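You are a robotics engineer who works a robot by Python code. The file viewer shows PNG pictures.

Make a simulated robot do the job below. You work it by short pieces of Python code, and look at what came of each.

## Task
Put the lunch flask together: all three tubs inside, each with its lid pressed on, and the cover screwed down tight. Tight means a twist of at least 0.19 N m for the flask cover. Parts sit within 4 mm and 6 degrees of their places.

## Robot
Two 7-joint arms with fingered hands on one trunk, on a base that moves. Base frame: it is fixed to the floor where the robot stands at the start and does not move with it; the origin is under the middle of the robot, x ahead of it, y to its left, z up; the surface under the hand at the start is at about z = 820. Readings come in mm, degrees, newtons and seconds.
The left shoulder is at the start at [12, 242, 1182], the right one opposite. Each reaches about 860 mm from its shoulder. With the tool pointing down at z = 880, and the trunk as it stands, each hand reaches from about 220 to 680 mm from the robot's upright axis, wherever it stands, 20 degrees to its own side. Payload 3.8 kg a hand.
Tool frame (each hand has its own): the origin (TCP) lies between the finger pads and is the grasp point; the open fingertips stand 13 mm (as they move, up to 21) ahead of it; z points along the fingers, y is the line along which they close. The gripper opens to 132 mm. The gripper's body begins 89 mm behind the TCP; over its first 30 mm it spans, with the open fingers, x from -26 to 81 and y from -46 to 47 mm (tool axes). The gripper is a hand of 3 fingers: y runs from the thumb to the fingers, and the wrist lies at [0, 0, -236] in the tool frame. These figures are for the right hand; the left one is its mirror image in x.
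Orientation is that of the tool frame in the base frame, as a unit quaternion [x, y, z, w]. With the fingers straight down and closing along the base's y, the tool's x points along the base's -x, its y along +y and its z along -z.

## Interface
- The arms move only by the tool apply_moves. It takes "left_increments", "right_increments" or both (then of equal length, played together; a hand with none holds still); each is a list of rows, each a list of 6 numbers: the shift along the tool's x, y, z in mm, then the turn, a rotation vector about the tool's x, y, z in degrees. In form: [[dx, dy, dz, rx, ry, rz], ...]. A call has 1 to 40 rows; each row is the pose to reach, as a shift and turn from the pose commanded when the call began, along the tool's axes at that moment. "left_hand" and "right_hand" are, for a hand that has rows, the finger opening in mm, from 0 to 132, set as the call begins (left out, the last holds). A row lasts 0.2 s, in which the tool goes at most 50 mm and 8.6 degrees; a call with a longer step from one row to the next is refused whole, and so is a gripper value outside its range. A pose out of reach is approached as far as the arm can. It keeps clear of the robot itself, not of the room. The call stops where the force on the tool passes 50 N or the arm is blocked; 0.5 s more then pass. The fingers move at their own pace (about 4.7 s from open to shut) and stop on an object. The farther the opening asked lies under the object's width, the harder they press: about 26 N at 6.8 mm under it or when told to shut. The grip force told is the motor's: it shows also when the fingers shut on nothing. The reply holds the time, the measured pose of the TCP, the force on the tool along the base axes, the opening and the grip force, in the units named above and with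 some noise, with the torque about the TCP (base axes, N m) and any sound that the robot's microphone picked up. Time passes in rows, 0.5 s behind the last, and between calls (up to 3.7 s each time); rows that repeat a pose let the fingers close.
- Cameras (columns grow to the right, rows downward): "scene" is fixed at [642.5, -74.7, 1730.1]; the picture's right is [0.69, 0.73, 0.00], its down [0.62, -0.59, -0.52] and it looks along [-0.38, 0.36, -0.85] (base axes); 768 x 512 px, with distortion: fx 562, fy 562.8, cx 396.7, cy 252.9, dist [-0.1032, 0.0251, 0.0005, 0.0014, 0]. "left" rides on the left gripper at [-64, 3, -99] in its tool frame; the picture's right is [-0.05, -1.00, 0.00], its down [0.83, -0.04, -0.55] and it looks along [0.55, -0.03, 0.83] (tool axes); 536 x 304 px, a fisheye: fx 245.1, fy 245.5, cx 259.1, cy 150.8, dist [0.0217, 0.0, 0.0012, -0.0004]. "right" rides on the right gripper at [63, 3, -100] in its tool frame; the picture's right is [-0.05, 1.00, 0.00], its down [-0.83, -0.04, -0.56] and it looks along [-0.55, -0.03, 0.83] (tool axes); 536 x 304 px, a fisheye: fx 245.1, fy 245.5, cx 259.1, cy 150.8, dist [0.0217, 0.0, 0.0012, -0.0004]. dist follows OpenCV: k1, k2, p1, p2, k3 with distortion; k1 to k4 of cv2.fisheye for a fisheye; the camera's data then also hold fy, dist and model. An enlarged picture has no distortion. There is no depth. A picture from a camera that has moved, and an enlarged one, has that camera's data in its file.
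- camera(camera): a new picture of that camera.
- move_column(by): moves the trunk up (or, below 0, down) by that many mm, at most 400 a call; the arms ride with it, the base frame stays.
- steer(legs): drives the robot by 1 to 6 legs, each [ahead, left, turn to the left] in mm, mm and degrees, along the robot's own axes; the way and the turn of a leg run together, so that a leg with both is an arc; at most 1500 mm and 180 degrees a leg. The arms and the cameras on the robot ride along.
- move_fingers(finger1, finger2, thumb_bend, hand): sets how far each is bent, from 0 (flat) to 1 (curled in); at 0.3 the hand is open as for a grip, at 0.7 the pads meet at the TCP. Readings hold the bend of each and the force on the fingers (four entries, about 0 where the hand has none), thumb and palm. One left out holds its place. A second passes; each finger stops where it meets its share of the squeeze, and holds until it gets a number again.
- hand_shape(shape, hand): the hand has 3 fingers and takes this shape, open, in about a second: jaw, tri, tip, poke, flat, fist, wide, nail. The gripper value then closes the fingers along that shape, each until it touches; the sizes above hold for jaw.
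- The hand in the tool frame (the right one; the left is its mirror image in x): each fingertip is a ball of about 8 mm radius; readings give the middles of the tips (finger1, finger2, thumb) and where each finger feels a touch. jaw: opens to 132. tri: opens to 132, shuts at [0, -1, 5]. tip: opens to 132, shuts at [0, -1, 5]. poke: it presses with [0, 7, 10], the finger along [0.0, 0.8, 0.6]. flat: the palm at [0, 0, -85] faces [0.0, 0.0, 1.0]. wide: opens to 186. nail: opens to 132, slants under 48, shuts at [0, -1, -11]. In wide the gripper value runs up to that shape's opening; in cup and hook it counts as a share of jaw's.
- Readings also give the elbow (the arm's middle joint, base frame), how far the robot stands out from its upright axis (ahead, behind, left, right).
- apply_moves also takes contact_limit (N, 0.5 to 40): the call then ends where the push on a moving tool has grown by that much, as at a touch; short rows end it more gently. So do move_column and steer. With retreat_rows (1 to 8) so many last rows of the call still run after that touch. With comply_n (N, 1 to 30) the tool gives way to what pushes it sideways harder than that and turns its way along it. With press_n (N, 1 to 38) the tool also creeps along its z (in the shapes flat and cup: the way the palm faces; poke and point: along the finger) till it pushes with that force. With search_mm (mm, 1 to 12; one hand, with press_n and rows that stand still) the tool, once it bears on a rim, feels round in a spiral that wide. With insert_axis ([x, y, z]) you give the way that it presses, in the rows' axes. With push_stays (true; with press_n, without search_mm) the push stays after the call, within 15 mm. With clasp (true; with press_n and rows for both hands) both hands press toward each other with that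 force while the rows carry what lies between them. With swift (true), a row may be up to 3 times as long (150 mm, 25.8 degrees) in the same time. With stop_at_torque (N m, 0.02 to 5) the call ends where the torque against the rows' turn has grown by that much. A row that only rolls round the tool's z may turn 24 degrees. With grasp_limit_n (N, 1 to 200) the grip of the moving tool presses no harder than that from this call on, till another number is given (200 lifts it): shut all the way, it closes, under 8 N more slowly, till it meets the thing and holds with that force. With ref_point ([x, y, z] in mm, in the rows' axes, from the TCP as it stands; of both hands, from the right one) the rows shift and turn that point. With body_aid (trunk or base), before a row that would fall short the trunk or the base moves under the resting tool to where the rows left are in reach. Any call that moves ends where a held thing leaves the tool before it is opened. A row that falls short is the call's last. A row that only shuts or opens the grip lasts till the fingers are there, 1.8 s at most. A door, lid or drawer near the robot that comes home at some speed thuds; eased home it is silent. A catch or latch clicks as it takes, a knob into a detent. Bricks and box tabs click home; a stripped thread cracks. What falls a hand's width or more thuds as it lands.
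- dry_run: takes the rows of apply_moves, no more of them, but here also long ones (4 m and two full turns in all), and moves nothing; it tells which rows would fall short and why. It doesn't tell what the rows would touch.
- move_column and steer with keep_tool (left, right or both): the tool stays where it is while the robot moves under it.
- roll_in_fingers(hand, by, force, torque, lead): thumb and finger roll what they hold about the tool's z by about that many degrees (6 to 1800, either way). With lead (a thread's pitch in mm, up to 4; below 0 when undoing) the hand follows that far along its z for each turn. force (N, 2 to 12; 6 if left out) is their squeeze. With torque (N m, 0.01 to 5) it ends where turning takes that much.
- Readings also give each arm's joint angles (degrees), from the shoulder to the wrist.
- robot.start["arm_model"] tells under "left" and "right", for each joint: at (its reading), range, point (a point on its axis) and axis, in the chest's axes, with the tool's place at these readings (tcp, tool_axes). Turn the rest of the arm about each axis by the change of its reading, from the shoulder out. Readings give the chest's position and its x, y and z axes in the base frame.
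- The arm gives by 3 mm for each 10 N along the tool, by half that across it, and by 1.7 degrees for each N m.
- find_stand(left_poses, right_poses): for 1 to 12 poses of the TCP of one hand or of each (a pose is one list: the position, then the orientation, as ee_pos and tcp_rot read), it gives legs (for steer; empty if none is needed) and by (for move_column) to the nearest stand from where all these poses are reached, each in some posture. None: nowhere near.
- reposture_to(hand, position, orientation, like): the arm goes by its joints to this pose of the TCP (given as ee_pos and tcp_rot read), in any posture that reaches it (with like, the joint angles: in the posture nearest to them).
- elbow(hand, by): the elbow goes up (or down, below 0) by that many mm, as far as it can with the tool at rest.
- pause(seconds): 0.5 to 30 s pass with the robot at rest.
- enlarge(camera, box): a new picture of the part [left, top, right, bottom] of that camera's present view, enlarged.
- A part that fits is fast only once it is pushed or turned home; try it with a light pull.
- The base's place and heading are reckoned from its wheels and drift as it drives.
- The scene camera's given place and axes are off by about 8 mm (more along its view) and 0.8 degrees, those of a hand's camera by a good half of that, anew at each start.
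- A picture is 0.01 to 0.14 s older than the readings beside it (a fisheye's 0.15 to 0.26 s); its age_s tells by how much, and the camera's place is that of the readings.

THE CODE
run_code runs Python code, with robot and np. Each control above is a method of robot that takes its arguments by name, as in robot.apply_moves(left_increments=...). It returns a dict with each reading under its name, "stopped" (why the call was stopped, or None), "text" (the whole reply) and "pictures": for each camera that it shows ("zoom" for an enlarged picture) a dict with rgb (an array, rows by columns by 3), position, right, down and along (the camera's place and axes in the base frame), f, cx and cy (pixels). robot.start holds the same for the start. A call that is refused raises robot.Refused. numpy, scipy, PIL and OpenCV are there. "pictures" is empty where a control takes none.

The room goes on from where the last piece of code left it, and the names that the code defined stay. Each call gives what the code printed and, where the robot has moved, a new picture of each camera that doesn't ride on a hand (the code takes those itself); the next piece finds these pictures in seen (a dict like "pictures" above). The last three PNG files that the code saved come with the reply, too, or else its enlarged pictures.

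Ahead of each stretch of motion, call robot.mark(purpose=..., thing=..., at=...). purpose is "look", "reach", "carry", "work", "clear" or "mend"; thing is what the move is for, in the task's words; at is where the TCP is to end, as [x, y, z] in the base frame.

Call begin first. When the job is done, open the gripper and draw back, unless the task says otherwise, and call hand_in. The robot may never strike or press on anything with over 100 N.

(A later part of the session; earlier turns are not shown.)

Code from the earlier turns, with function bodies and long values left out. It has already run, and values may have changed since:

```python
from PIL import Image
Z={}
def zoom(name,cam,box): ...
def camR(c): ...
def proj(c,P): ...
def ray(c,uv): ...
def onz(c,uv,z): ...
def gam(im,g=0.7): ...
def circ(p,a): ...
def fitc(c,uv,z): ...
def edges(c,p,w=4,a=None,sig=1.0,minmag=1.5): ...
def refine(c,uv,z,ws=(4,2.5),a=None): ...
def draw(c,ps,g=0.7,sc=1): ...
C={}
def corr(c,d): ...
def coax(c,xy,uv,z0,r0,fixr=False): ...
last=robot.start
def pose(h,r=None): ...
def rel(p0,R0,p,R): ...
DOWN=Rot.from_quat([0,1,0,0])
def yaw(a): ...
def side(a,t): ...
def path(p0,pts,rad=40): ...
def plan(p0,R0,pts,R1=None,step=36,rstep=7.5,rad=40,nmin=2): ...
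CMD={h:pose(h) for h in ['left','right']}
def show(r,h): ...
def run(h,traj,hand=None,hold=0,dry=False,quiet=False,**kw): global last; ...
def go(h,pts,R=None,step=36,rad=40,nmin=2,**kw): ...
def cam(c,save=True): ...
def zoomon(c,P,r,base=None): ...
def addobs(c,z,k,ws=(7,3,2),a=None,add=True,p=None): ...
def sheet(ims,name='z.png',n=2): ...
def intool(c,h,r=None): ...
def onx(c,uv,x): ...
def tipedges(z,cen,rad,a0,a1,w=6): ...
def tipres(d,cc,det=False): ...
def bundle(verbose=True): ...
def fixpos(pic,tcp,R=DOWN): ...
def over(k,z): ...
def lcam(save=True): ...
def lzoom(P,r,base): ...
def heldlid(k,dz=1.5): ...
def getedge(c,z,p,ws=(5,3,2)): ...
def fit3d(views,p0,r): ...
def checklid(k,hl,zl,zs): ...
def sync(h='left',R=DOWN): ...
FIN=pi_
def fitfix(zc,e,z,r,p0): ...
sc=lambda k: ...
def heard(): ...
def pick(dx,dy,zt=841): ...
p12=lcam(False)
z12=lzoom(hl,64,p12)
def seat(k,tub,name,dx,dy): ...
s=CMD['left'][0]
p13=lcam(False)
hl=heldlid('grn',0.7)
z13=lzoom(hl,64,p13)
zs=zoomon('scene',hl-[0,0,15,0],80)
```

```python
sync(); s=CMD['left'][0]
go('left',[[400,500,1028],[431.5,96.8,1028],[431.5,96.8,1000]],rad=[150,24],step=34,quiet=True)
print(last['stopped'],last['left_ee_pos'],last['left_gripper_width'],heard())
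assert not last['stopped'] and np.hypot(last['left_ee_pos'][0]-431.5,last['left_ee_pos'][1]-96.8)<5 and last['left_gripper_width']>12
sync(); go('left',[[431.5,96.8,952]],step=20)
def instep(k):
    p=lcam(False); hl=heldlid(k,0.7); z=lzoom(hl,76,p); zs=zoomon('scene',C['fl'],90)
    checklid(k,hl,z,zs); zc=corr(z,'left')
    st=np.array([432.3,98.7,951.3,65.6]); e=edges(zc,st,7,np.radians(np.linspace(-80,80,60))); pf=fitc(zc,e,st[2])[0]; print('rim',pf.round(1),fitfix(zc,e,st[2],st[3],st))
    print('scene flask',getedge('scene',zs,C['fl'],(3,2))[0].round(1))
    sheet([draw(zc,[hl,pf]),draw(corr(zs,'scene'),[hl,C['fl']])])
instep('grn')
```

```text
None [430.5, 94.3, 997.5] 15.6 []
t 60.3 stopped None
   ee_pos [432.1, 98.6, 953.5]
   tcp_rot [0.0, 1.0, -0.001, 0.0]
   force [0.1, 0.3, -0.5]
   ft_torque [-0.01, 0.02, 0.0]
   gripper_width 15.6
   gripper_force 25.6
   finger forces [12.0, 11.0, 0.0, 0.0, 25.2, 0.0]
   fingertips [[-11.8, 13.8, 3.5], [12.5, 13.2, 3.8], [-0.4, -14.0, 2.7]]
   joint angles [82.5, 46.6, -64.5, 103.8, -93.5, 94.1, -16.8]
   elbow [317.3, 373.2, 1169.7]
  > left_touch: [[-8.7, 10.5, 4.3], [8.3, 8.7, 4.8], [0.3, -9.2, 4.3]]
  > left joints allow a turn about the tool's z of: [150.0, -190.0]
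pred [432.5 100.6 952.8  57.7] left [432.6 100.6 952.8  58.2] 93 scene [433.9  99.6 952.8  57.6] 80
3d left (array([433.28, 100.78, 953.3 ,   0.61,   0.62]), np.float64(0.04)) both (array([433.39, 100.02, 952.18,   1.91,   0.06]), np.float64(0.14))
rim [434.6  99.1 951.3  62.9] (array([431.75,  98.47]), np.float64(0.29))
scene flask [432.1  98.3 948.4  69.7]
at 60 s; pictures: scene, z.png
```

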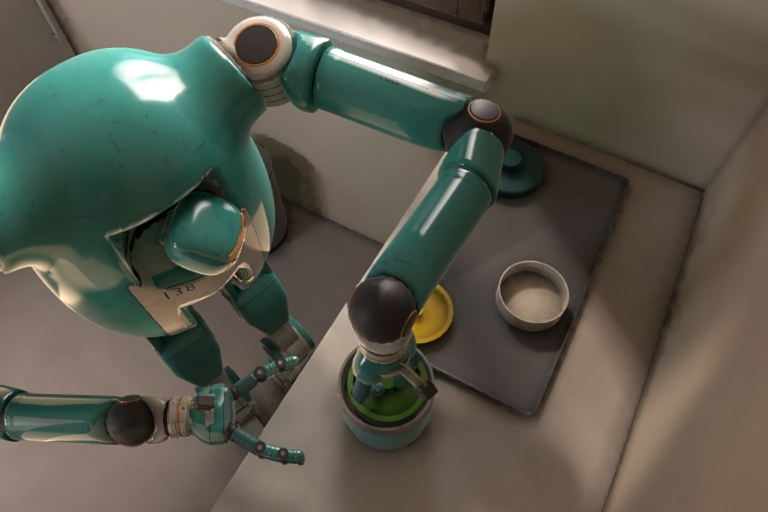

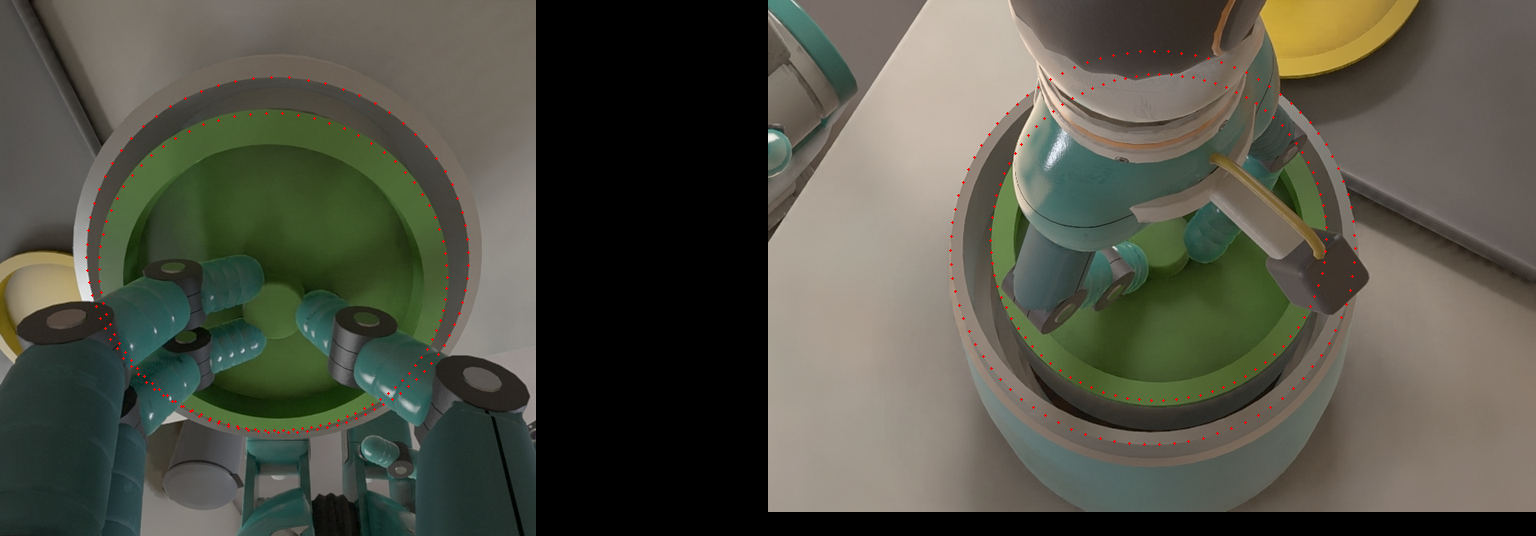

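```python
sync(); t=CMD['left'][0]+[-1.0,-1.6,0]
go('left',[[t[0],t[1],949],[t[0],t[1],896]],step=4.5,rad=2,contact_limit=4)
p14=lcam(True); zs=zoomon('scene',C['fl'],90); Image.fromarray(draw(corr(zs,'scene'),[C['fl']])).save('z.png')
```

```text
t 63.5 stopped stopped in row 14 (left hand): the force on the tool changed by as much as was asked; the commanded pose now lies on the row's line, as far along as the tool got
   ee_pos [431.4, 97.4, 907.1]
   tcp_rot [0.0, 1.0, 0.0, 0.0]
   force [0.3, -0.2, 1.5]
   ft_torque [0.03, -0.03, -0.01]
   gripper_width 15.6
   gripper_force 25.8
   finger forces [12.6, 10.7, 0.0, 0.0, 24.1, 0.1]
   fingertips [[-11.8, 13.8, 3.5], [12.5, 13.2, 3.8], [-0.4, -14.0, 2.7]]
   joint angles [78.7, 44.9, -67.4, 102.9, -98.2, 90.4, -17.1]
   elbow [317.3, 373.5, 1148.9]
  > left_touch: [[-8.2, 9.5, 3.4], [7.3, 9.3, 4.0], [-0.9, -9.3, 3.4]]
  > left joints allow a turn about the tool's z of: [150.0, -190.0]
  > stopped in row 14 (left hand): the force on the tool changed by as much as was asked; the commanded pose now lies on the row's line, as far along as the tool got
at 64 s; pictures: scene, left.png, z.png
```

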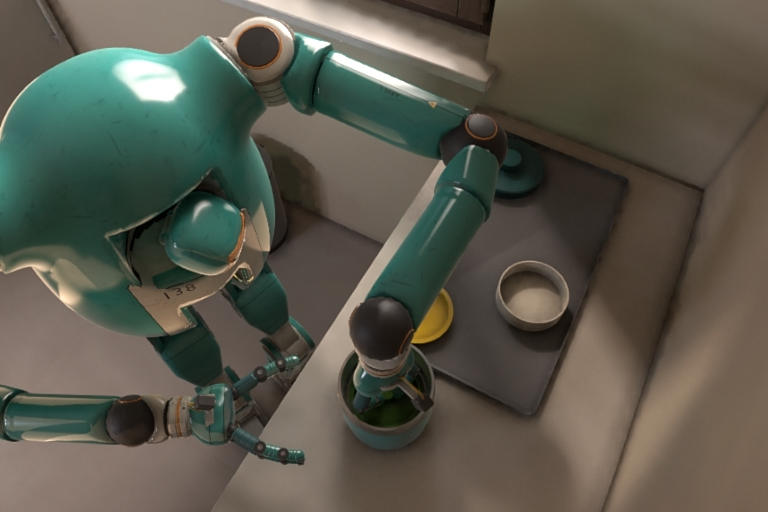

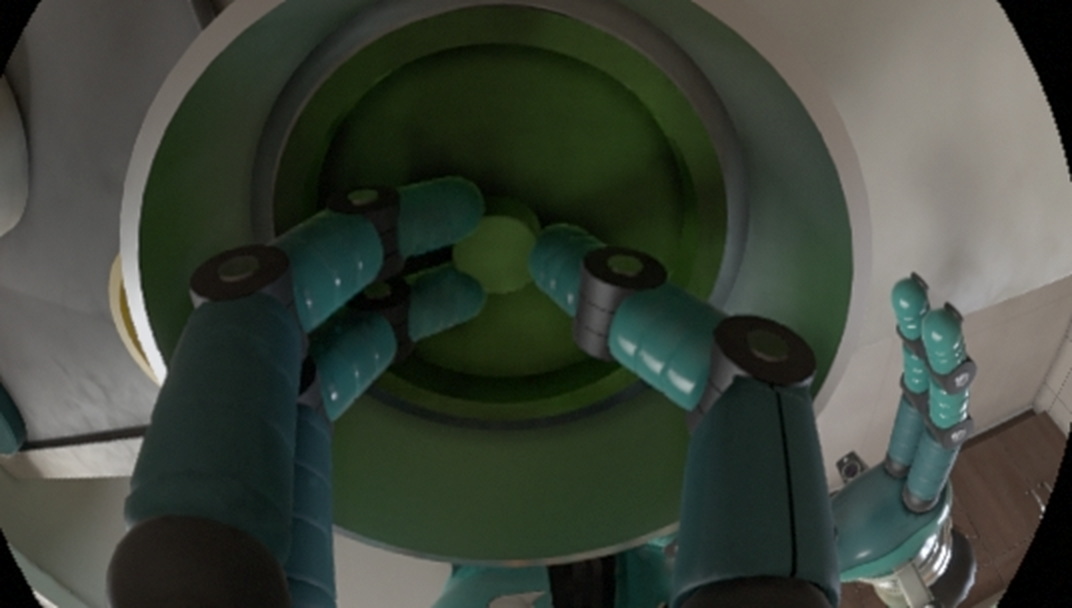

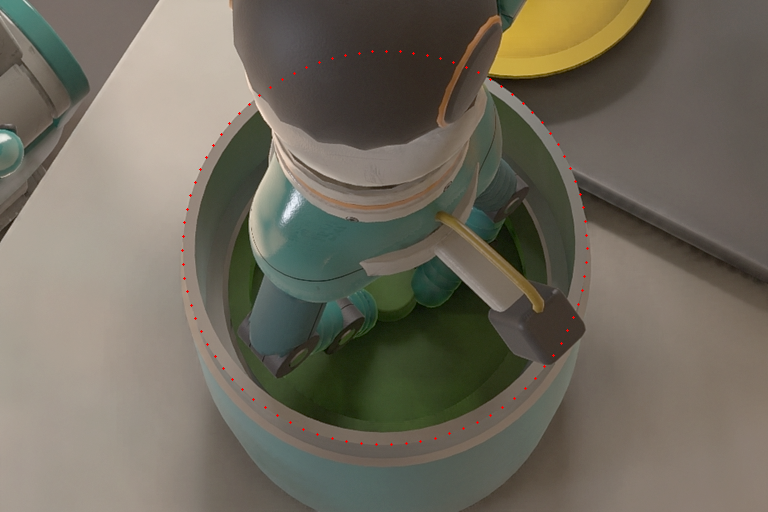

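```python
sync(); s=CMD['left'][0]
robot.mark(purpose='clear',thing='middle tub with its lid',at=[431,97,985])
tr=[CMD['left']]*3+plan(*CMD['left'],[[s[0],s[1],985]],step=30)
run('left',tr,hand=26,quiet=True); print(last['stopped'],last['left_ee_pos'],last['left_gripper_width'],last['left_finger forces'],heard())
assert not last['stopped']
LID=np.array([0.0,1.2])
robot.mark(purpose='reach',thing='yellow lid (large tub)',at=over('yel',841).round(0).tolist())
go('left',[over('yel',995),over('yel',885)],rad=[55],hand=30,step=30)
p15=lcam(True); z15=lzoom(C['yel'],68,p15)
pg,eg=getedge('left',z15,C['yel']); f3=fit3d([(corr(z15,'left'),eg)],C['yel'],C['yel'][3]); print(pg.round(1),C['yel'].round(1),f3, f3[0][:3]-pose('left')[0])
zs=zoomon('scene',C['fl'],90); print(getedge('scene',zs,FIN,(3,2))[0].round(2),getedge('scene',zs,[432,98.3,904,57.7],(3,2))[0].round(2))
sheet([draw(corr(z15,'left'),[pg]),draw(corr(zs,'scene'),[FIN])],n=2)
```

```text
None [432.2, 97.3, 986.8] 26.1 [0.1, 0.1, 0.0, 0.0, 0.0, 0.0] []
t 68.8 stopped None
   ee_pos [341.6, 249.9, 884.6]
   tcp_rot [0.0, 1.0, -0.001, 0.0]
   force [-0.7, 0.5, -0.3]
   ft_torque [0.02, -0.01, 0.03]
   gripper_width 30.5
   gripper_force 0.0
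   finger forces [0.0, 0.0, 0.0, 0.0, 0.0, 0.0]
   fingertips [[-12.4, 22.5, 4.2], [11.8, 22.3, 4.8], [-0.2, -23.5, 3.9]]
   joint angles [60.8, 74.2, -61.1, 127.8, -99.9, 83.6, -23.2]
   elbow [194.4, 510.5, 1158.2]
  > left joints allow a turn about the tool's z of: [150.0, -200.0]
[342.3 251.5 838.3  63.9] [341.7 250.9 838.3  63.7] (array([342.43, 251.5 , 838.63,  -0.01,  -0.11]), np.float64(0.03)) [  0.83   1.6  -45.97]
[432.08  98.28 948.37  65.6 ] [433.35  98.43 904.    57.71]
at 69 s; pictures: scene, left.png, z.png
```

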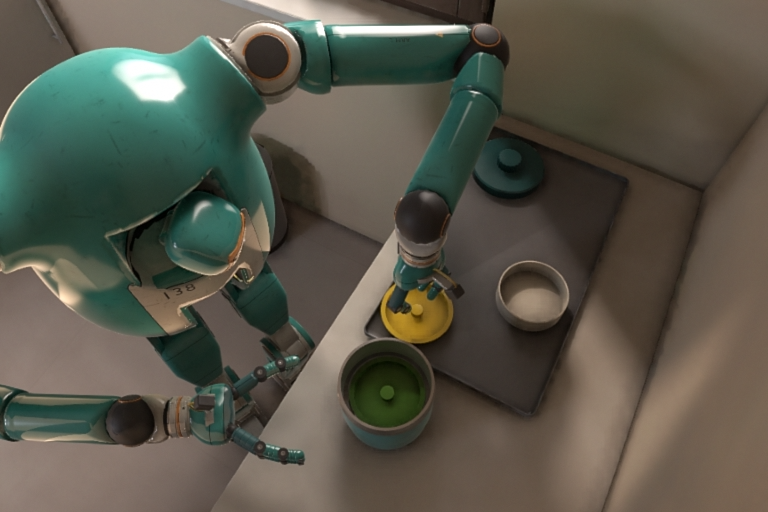

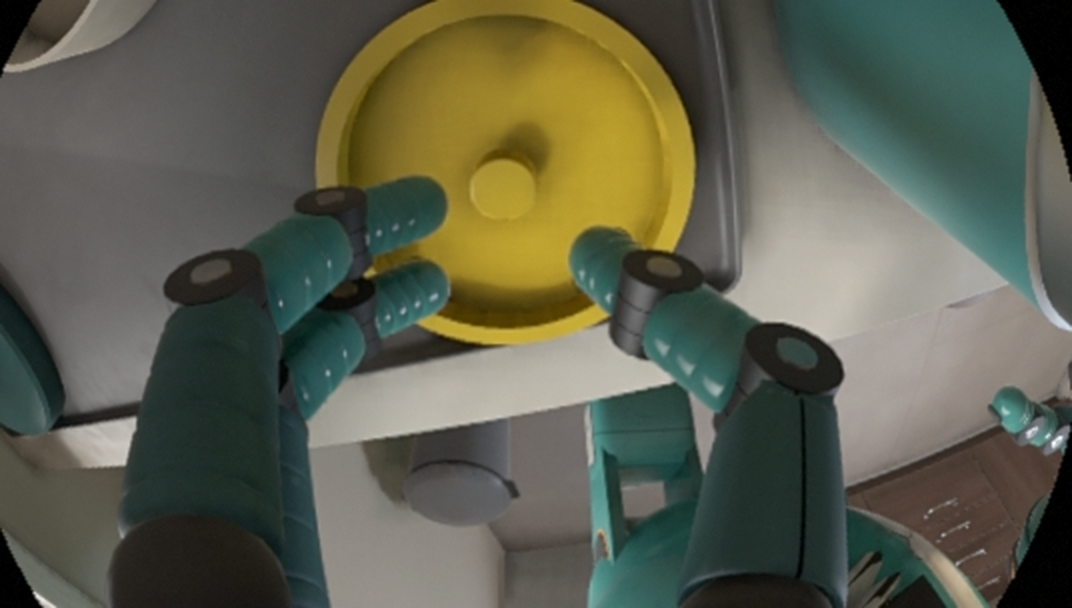

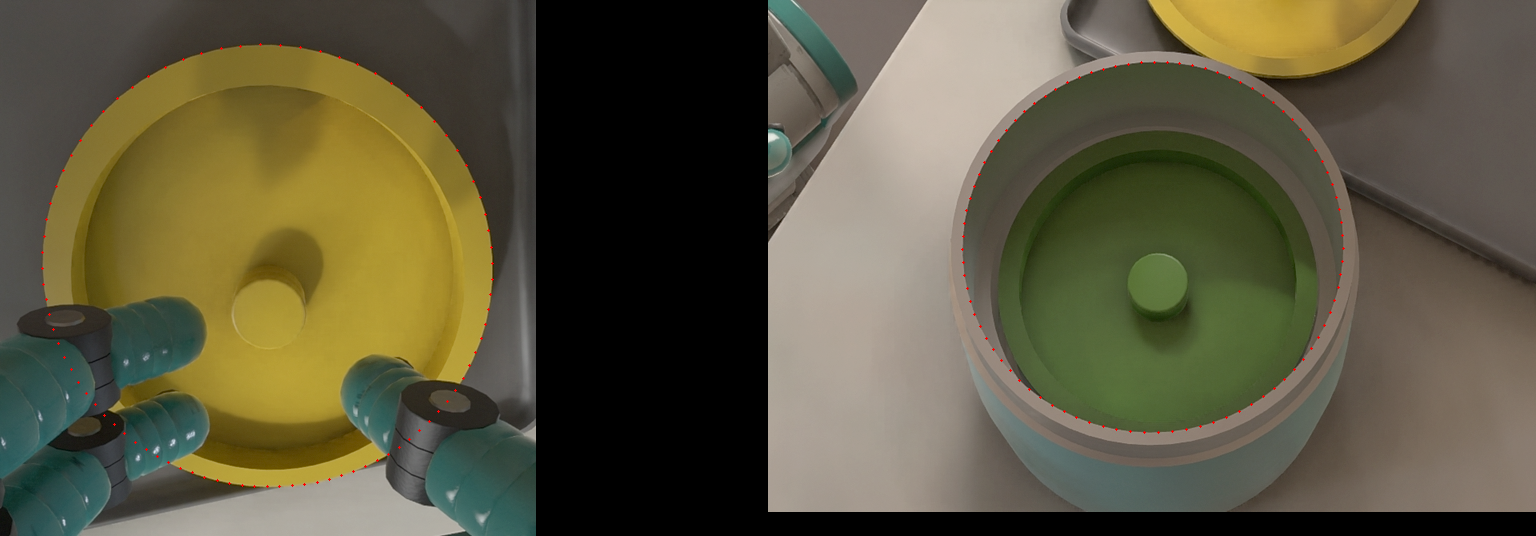

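```python
pick(-0.2,0.2)
f=last['left_finger forces']; assert min(f[0],f[1],f[4])>6 and 11<last['left_gripper_width']<19
LID=np.array([-0.8,1.5])
robot.mark(purpose='carry',thing='yellow lid (large tub)',at=over('tubL',864).round(0).tolist())
sync(); s=CMD['left'][0]
go('left',[[s[0],s[1],908],over('tubL',908),over('tubL',885)],rad=[35,28],step=26)
p16=lcam(False); hl=heldlid('yel',0.7); z16=lzoom(hl,70,p16); zs=zoomon('scene',[*hl[:2],865],84)
checklid('yel',hl,z16,zs); print(C['tubL'].round(1), getedge('scene',zs,C['tubL'],(2,1.5))[0].round(1)); print(z16['pos_given'],z16['position'])
sheet([draw(corr(z16,'left'),[hl,C['tubL']]),draw(corr(zs,'scene'),[hl,C['tubL']])])
```

```text
stopped in row 8 (left hand): the force on the tool changed by as much as was asked; the commanded pose now lies on the row's line, as far along as the tool got [341.9, 250.0, 841.5] None
t 74.3 stopped None
   ee_pos [341.6, 250.5, 841.0]
   tcp_rot [0.0, 1.0, 0.002, 0.0]
   force [-0.5, -0.3, 1.8]
   ft_torque [0.06, 0.04, -0.03]
   gripper_width 13.8
   gripper_force 26.4
   finger forces [11.8, 15.1, 0.0, 0.0, 24.6, 0.0]
   fingertips [[-12.3, 12.2, 5.6], [11.7, 12.9, 4.7], [0.2, -15.2, 3.0]]
   joint angles [57.6, 71.5, -65.4, 125.0, -106.2, 79.8, -23.4]
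   elbow [203.5, 504.5, 1138.1]
  > left_mean force: [0.13, -0.11, 2.41]
  > left_touch: [[-8.4, 8.9, 5.7], [8.5, 10.0, 6.2], [-0.2, -9.2, 2.4]]
  > right_mean force: [-0.03, 0.4, 0.17]
  > left joints allow a turn about the tool's z of: [150.0, -200.0]
t 77.3 stopped None
   ee_pos [462.8, 417.2, 883.8]
   tcp_rot [0.001, 1.0, 0.0, 0.0]
   force [0.3, 0.6, -1.3]
   ft_torque [0.0, 0.0, 0.02]
   gripper_width 13.8
   gripper_force 26.3
   finger forces [11.7, 12.4, 0.0, 0.0, 24.5, 0.0]
   fingertips [[-12.3, 12.2, 5.6], [11.7, 12.9, 4.7], [-0.1, -13.7, 3.5]]
   joint angles [60.0, 77.7, -59.0, 90.4, -91.9, 80.2, -64.1]
   elbow [183.4, 513.5, 1173.7]
  > left_touch: [[-7.6, 9.0, 5.5], [7.7, 10.6, 5.3], [-0.2, -8.6, 4.0]]
  > left joints allow a turn about the tool's z of: [100.0, -230.0]
pred [463.6 418.7 883.1  63.7] left [463.1 417.7 883.1  63.8] 91 scene [462.4 416.5 883.1  63.7] 93
3d left (array([463.14, 418.2 , 883.14,  -0.09,   0.88]), np.float64(0.03)) both (array([462.32, 417.  , 882.37,   0.07,  -0.19]), np.float64(0.16))
[462.3 418.9 859.3  62.1] [462.4 418.9 859.3  62.1]
[524.8 420.8 983.9] [525.50607459 420.17459393 983.9       ]
at 77 s; pictures: scene, z.png
```

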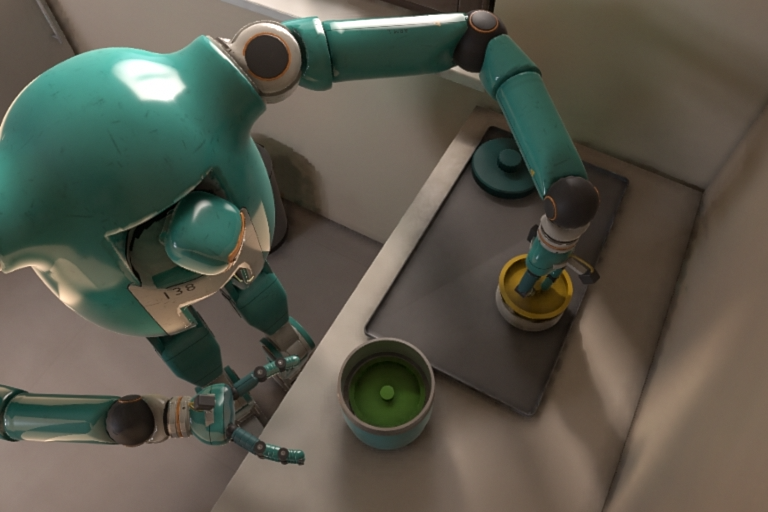

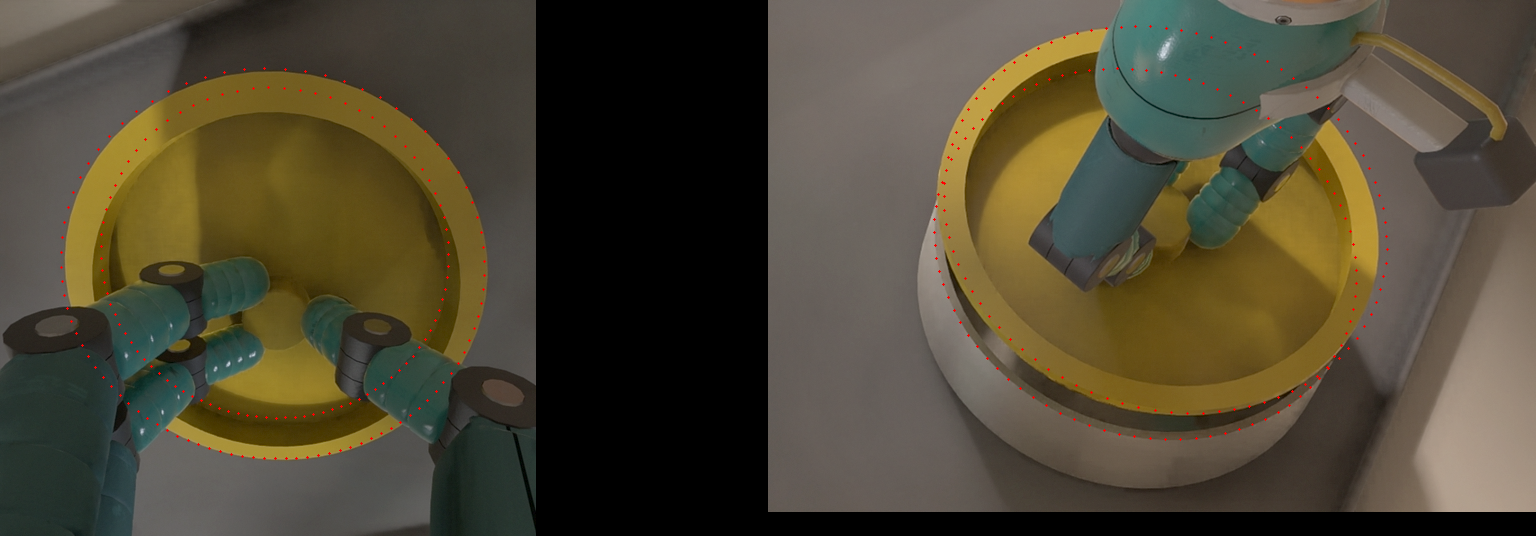

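```python
LID=np.array([-0.1,0.8])
seat('yel','tubL','yellow lid (large tub)',0.0,1.8)
```

```text
stopped in row 10 (left hand): the force on the tool changed by as much as was asked; the commanded pose now lies on the row's line, as far along as the tool got [463.3, 417.5, 866.8] [-0.5, 0.2, 0.7] []
t 81.6 stopped None
   ee_pos [462.0, 418.3, 865.0]
   tcp_rot [-0.001, 1.0, 0.002, 0.002]
   force [-6.5, 1.1, 28.3]
   ft_torque [0.0, 0.11, -0.01]
   gripper_width 14.9
   gripper_force 26.1
   finger forces [18.6, 20.2, 0.1, 0.0, 40.0, 0.1]
   fingertips [[-12.0, 11.6, 3.2], [12.3, 13.1, 4.0], [0.0, -13.8, 3.0]]
   joint angles [58.4, 76.1, -59.6, 88.7, -93.5, 78.1, -64.6]
   elbow [188.1, 516.7, 1161.1]
  > left_mean force: [-4.67, 0.49, 23.91]
  > left_touch: [[-8.5, 9.5, 7.1], [10.0, 10.3, 6.8], [1.6, -11.4, 5.8]]
  > right_mean force: [-0.03, 0.02, -0.02]
  > left joints allow a turn about the tool's z of: [100.0, -230.0]
  > heard: snap
at 82 s; pictures: scene, z.png
```

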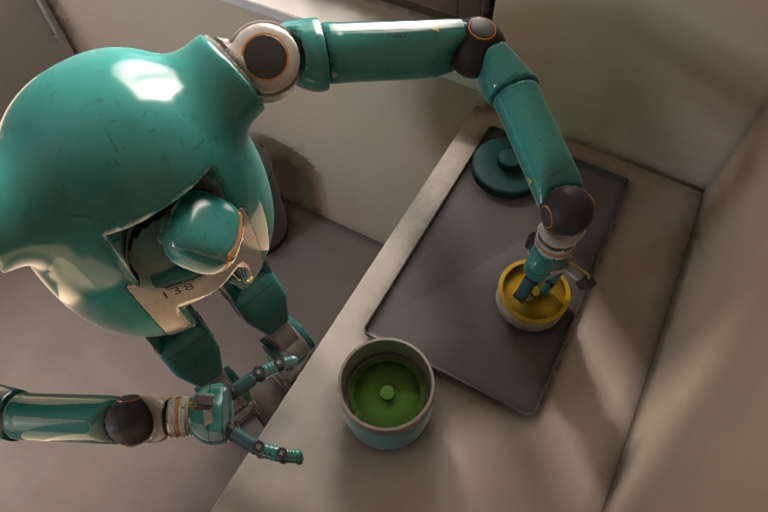

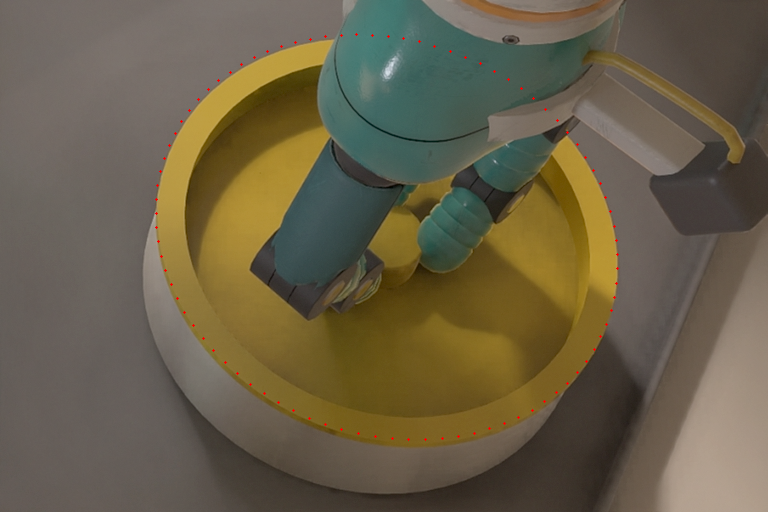

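```python
robot.mark(purpose='carry',thing='large tub with its lid',at=over('fl',944).round(0).tolist())
sync(); s=CMD['left'][0]
go('left',[s+[0,0,45]],step=14)
p17=lcam(False); hl=heldlid('yel',0.7); z17=lzoom(hl,70,p17); zs=zoomon('scene',hl-[0,0,15,0],86)
checklid('yel',hl,z17,zs)
sheet([draw(corr(z17,'left'),[hl]),draw(corr(zs,'scene'),[hl,hl-[0,0,36.5,1.4]])])
```

```text
t 83.7 stopped None
   ee_pos [462.6, 418.2, 893.1]
   tcp_rot [0.0, 1.0, 0.0, 0.001]
   force [0.0, -0.5, -2.1]
   ft_torque [-0.01, 0.02, -0.02]
   gripper_width 14.3
   gripper_force 26.0
   finger forces [12.4, 12.8, 0.0, 0.0, 25.1, 0.0]
   fingertips [[-12.1, 12.0, 4.9], [12.3, 13.1, 4.0], [0.0, -13.8, 3.0]]
   joint angles [60.4, 78.4, -58.2, 90.8, -91.5, 81.3, -64.2]
   elbow [184.1, 520.9, 1175.5]
  > left_touch: [[-7.2, 8.0, 5.3], [7.8, 10.0, 4.9], [0.9, -10.3, 3.8]]
  > left joints allow a turn about the tool's z of: [100.0, -230.0]
pred [462.7 419.  892.4  63.7] left [462.5 419.4 892.4  64. ] 96 scene [462.3 419.  892.4  63.8] 99
3d left (array([462.79, 419.73, 892.55,   0.29,   0.73]), np.float64(0.03)) both (array([462.38, 419.03, 892.42,   0.18,  -0.22]), np.float64(0.12))
at 84 s; pictures: scene, z.png
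```

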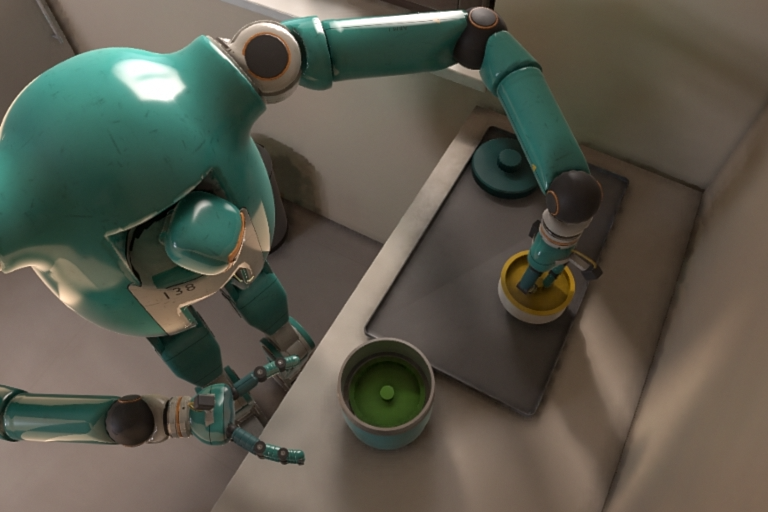

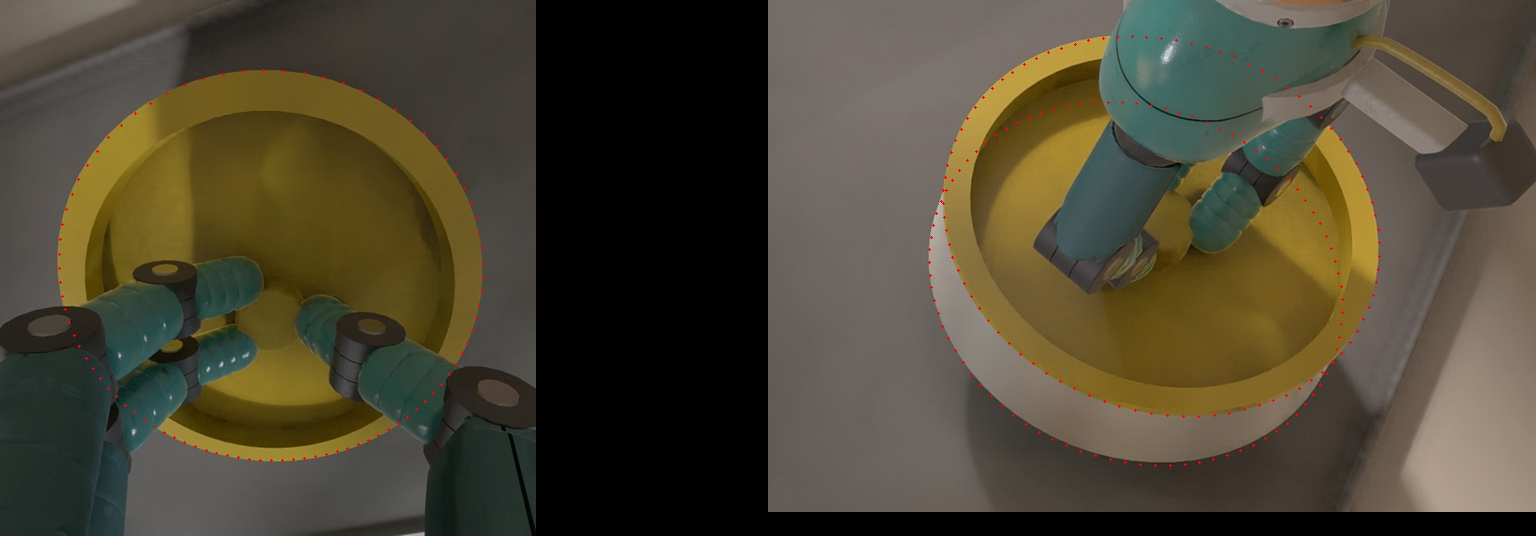

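```python
LID=np.array([-0.1,1.2]); sync(); s=CMD['left'][0]
go('left',[[455,335,1018],[431.6,97.0,1018],[431.6,97.0,999]],rad=[75,28],step=32)
p18=lcam(False); hl=heldlid('yel',0.7); z18=lzoom(hl-[0,0,15,0],84,p18); zs=zoomon('scene',hl-[0,0,35,0],95)
checklid('yel',hl,z18,zs); print(z18['pos_given'],z18['position'])
sheet([draw(corr(z18,'left'),[hl,FIN]),draw(corr(zs,'scene'),[hl,hl-[0,0,36.5,1.4],C['fl']])])
```

```text
t 87.8 stopped None
   ee_pos [429.8, 97.1, 998.7]
   tcp_rot [0.0, 1.0, 0.0, 0.0]
   force [0.4, -0.3, 0.0]
   ft_torque [-0.01, 0.02, 0.0]
   gripper_width 14.3
   gripper_force 25.8
   finger forces [12.2, 12.8, 0.0, 0.0, 25.0, 0.1]
   fingertips [[-12.1, 12.0, 4.9], [12.3, 13.1, 4.0], [0.0, -13.8, 3.0]]
   joint angles [85.5, 46.9, -60.9, 103.6, -89.6, 98.6, -16.1]
   elbow [320.8, 368.1, 1188.6]
  > left_touch: [[-7.7, 8.9, 5.4], [8.1, 9.5, 5.2], [1.5, -9.6, 3.9]]
  > left joints allow a turn about the tool's z of: [150.0, -180.0]
pred [429.9  98.3 998.   63.7] left [429.6  98.1 998.   64. ] 90 scene [431.   96.3 998.   63.5] 74
3d left (array([429.95,  98.42, 998.13,   0.44,   0.76]), np.float64(0.03)) both (array([430.35,  97.04, 996.91,   1.92,  -0.68]), np.float64(0.21))
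[ 493.9   98.8 1098.6] [ 492.5  100.2 1098.8]
at 88 s; pictures: scene, z.png
```

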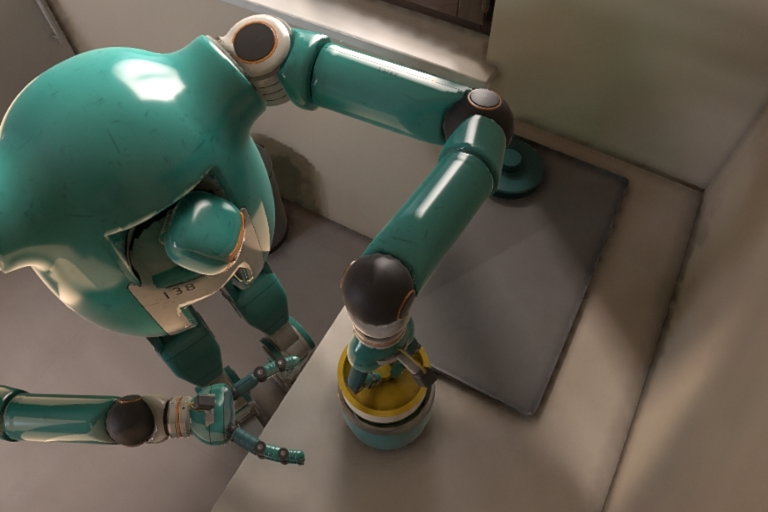

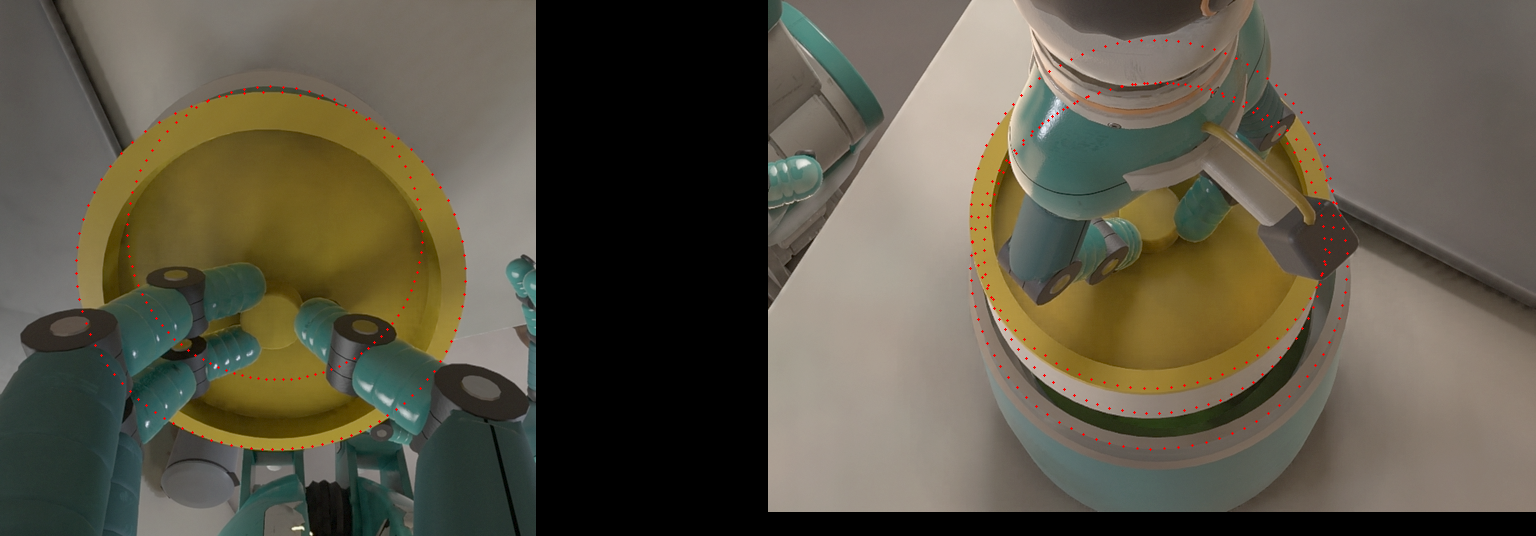

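```python
sync(); t=CMD['left'][0]+[1.3,1.4,0]
go('left',[[t[0],t[1],995],[t[0],t[1],934]],step=4.8,rad=2,contact_limit=4)
p19=lcam(True); zs=zoomon('scene',C['fl'],90); Image.fromarray(draw(corr(zs,'scene'),[C['fl']])).save('z.png')
```

```text
t 91.3 stopped stopped in row 15 (left hand): the force on the tool changed by as much as was asked; the commanded pose now lies on the row's line, as far along as the tool got
   ee_pos [433.4, 100.8, 946.1]
   tcp_rot [0.0, 1.0, 0.002, 0.0]
   force [-0.4, 1.3, 1.4]
   ft_torque [0.07, 0.01, 0.02]
   gripper_width 14.3
   gripper_force 26.5
   finger forces [13.0, 13.3, 0.0, 0.0, 24.6, 0.0]
   fingertips [[-12.1, 12.0, 4.9], [12.3, 13.1, 4.0], [0.0, -13.8, 3.0]]
   joint angles [80.9, 46.0, -64.0, 103.4, -94.9, 94.4, -17.2]
   elbow [315.9, 375.4, 1162.5]
  > left_touch: [[-7.9, 9.4, 4.9], [8.0, 10.4, 4.4], [0.5, -9.3, 3.5]]
  > left joints allow a turn about the tool's z of: [150.0, -190.0]
  > stopped in row 15 (left hand): the force on the tool changed by as much as was asked; the commanded pose now lies on the row's line, as far along as the tool got
at 91 s; pictures: scene, left.png, z.png
```

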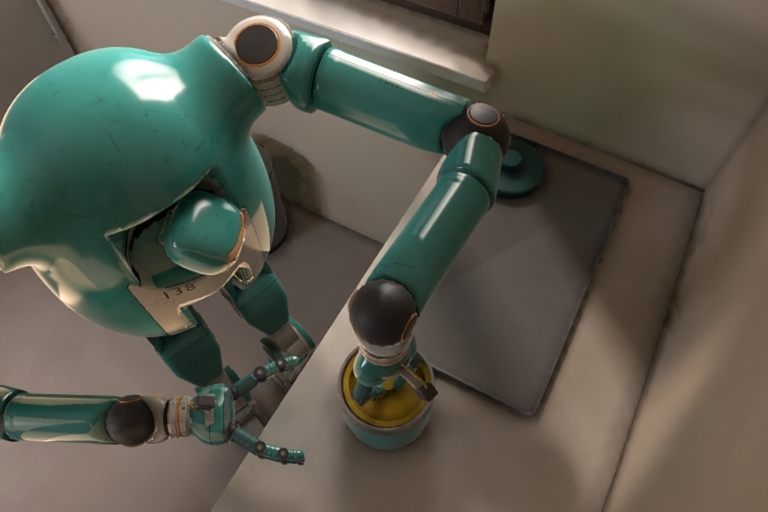

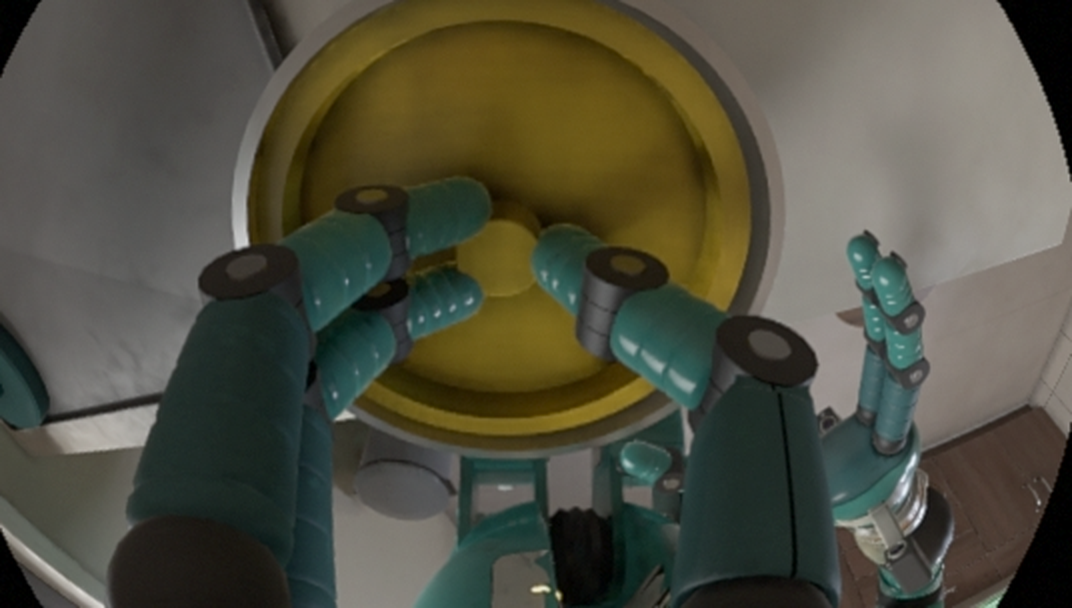

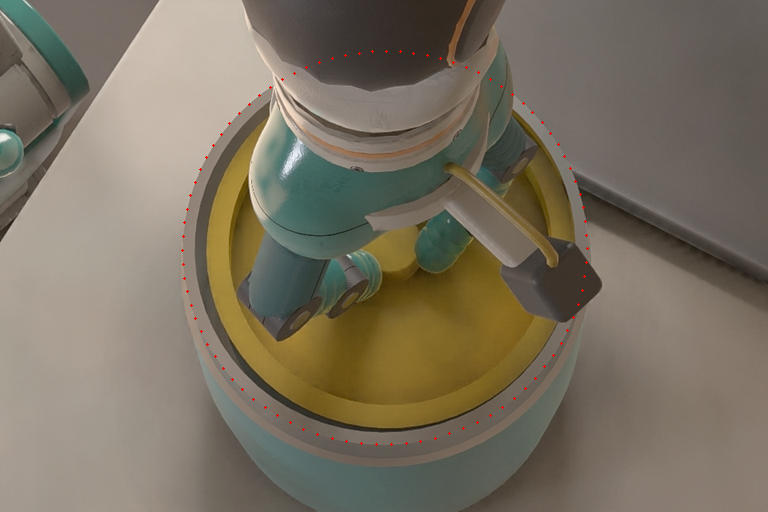

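```python
hl=heldlid('yel',0.7); z19=lzoom(hl,78,p19)
inn=hl-[0,0,0,8]
pl,el=getedge('left',z19,inn,(5,3,2)); ps,es=getedge('scene',zs,inn,(5,3,2)); print('lid inner left',pl.round(1),'scene',ps.round(1))
print('ref inner radius',getedge('scene',Z['yel'],C['yel']-[0,0,0,8],(3,2))[0].round(2))
pf,ef=getedge('left',z19,FIN,(5,3,2)); print('rim left',pf.round(1),fit3d([(corr(z19,'left'),ef)],FIN,65.6),fit3d([(corr(z19,'left'),el)],inn,55.7))
print('rim scene',getedge('scene',zs,FIN,(3,2))[0].round(1))
sheet([draw(corr(z19,'left'),[pl,pf]),draw(corr(zs,'scene'),[ps])])
```

```text
lid inner left [433.4 101.9 945.4  56.3] scene [433.2  99.7 945.4  56. ]
ref inner radius [341.67 250.96 838.31  56.02]
rim left [431.6 100.2 948.4  67. ] (array([432.9 , 100.17, 950.52,   0.09,   0.01]), np.float64(0.02)) (array([433.99, 101.88, 946.51,   0.03,   0.02]), np.float64(0.04))
rim scene [432.1  98.3 948.4  65.6]
at 91 s; pictures: z.png
```

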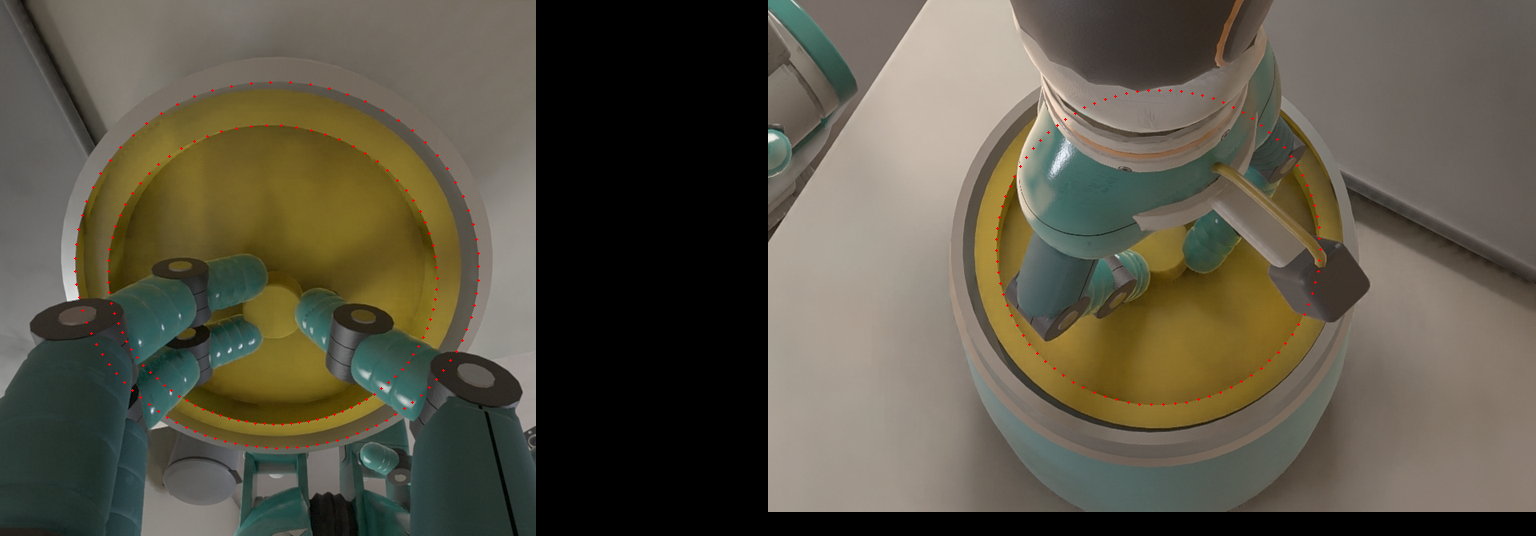

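```python
sync(); s=CMD['left'][0]
run('left',[(s+[-0.6,-0.9,0],DOWN),(s+[-1.0,-1.6,0],DOWN),(s+[-1.0,-1.6,0],DOWN)],press_n=3)
zs=zoomon('scene',C['fl'],90); print(getedge('scene',zs,[432.5,98.8,943.5,56],(5,3,2))[0].round(1),getedge('scene',zs,FIN,(3,2))[0].round(1))
# cover geometry and screw planning (no motion)
o=np.array([768,512])
for n,uv_,z,r,fx in [('knobtop',[(1090,718),(1160,673),(1230,725),(1160,775)],870,25,False),('knobbase',[(1155,808)],845,24,True),('edge',[(942,750),(1361,780),(1165,927)],843,75,False),('bottom',[(1165,961)],825,75,True)]:
    print('cov',n,coax(sc('cov'),C['cov'],np.array(uv_)-o,z,r,fx))
Image.fromarray(draw(corr(Z['L10cov'],'left'),[C['cov'],[*C['cov'][:2],866,24],[*C['cov'][:2],825.5,75]],g=0.5,sc=2)).save('z.png')
```

```text
t 92.0 stopped None
   ee_pos [431.8, 98.5, 945.6]
   tcp_rot [0.0, 1.0, 0.002, 0.001]
   force [0.7, 1.9, 3.1]
   ft_torque [0.06, -0.03, -0.03]
   gripper_width 14.3
   gripper_force 26.3
   finger forces [14.1, 13.6, 0.0, 0.1, 24.6, 0.0]
   fingertips [[-12.1, 12.0, 4.9], [12.3, 13.1, 4.0], [0.0, -13.8, 3.0]]
   joint angles [80.9, 45.9, -64.0, 103.7, -95.0, 94.4, -16.8]
   elbow [316.9, 373.5, 1164.8]
  > left_touch: [[-8.1, 9.3, 4.5], [8.2, 9.7, 5.3], [1.0, -9.5, 3.0]]
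  > left joints allow a turn about the tool's z of: [150.0, -190.0]
[431.5  98.8 943.5  56.1] [432.1  98.3 948.4  65.6]
cov knobtop (array([865.8,  24.3]), array([ 0.5, -0.4,  0.3, -0.4]))
cov knobbase (array([848.2,  24. ]), array([0.]))
cov edge (array([845.3,  75. ]), array([-0.1,  0.1,  0. ]))
cov bottom (array([825.9,  75. ]), array([0.]))
at 92 s; pictures: scene, z.png
```

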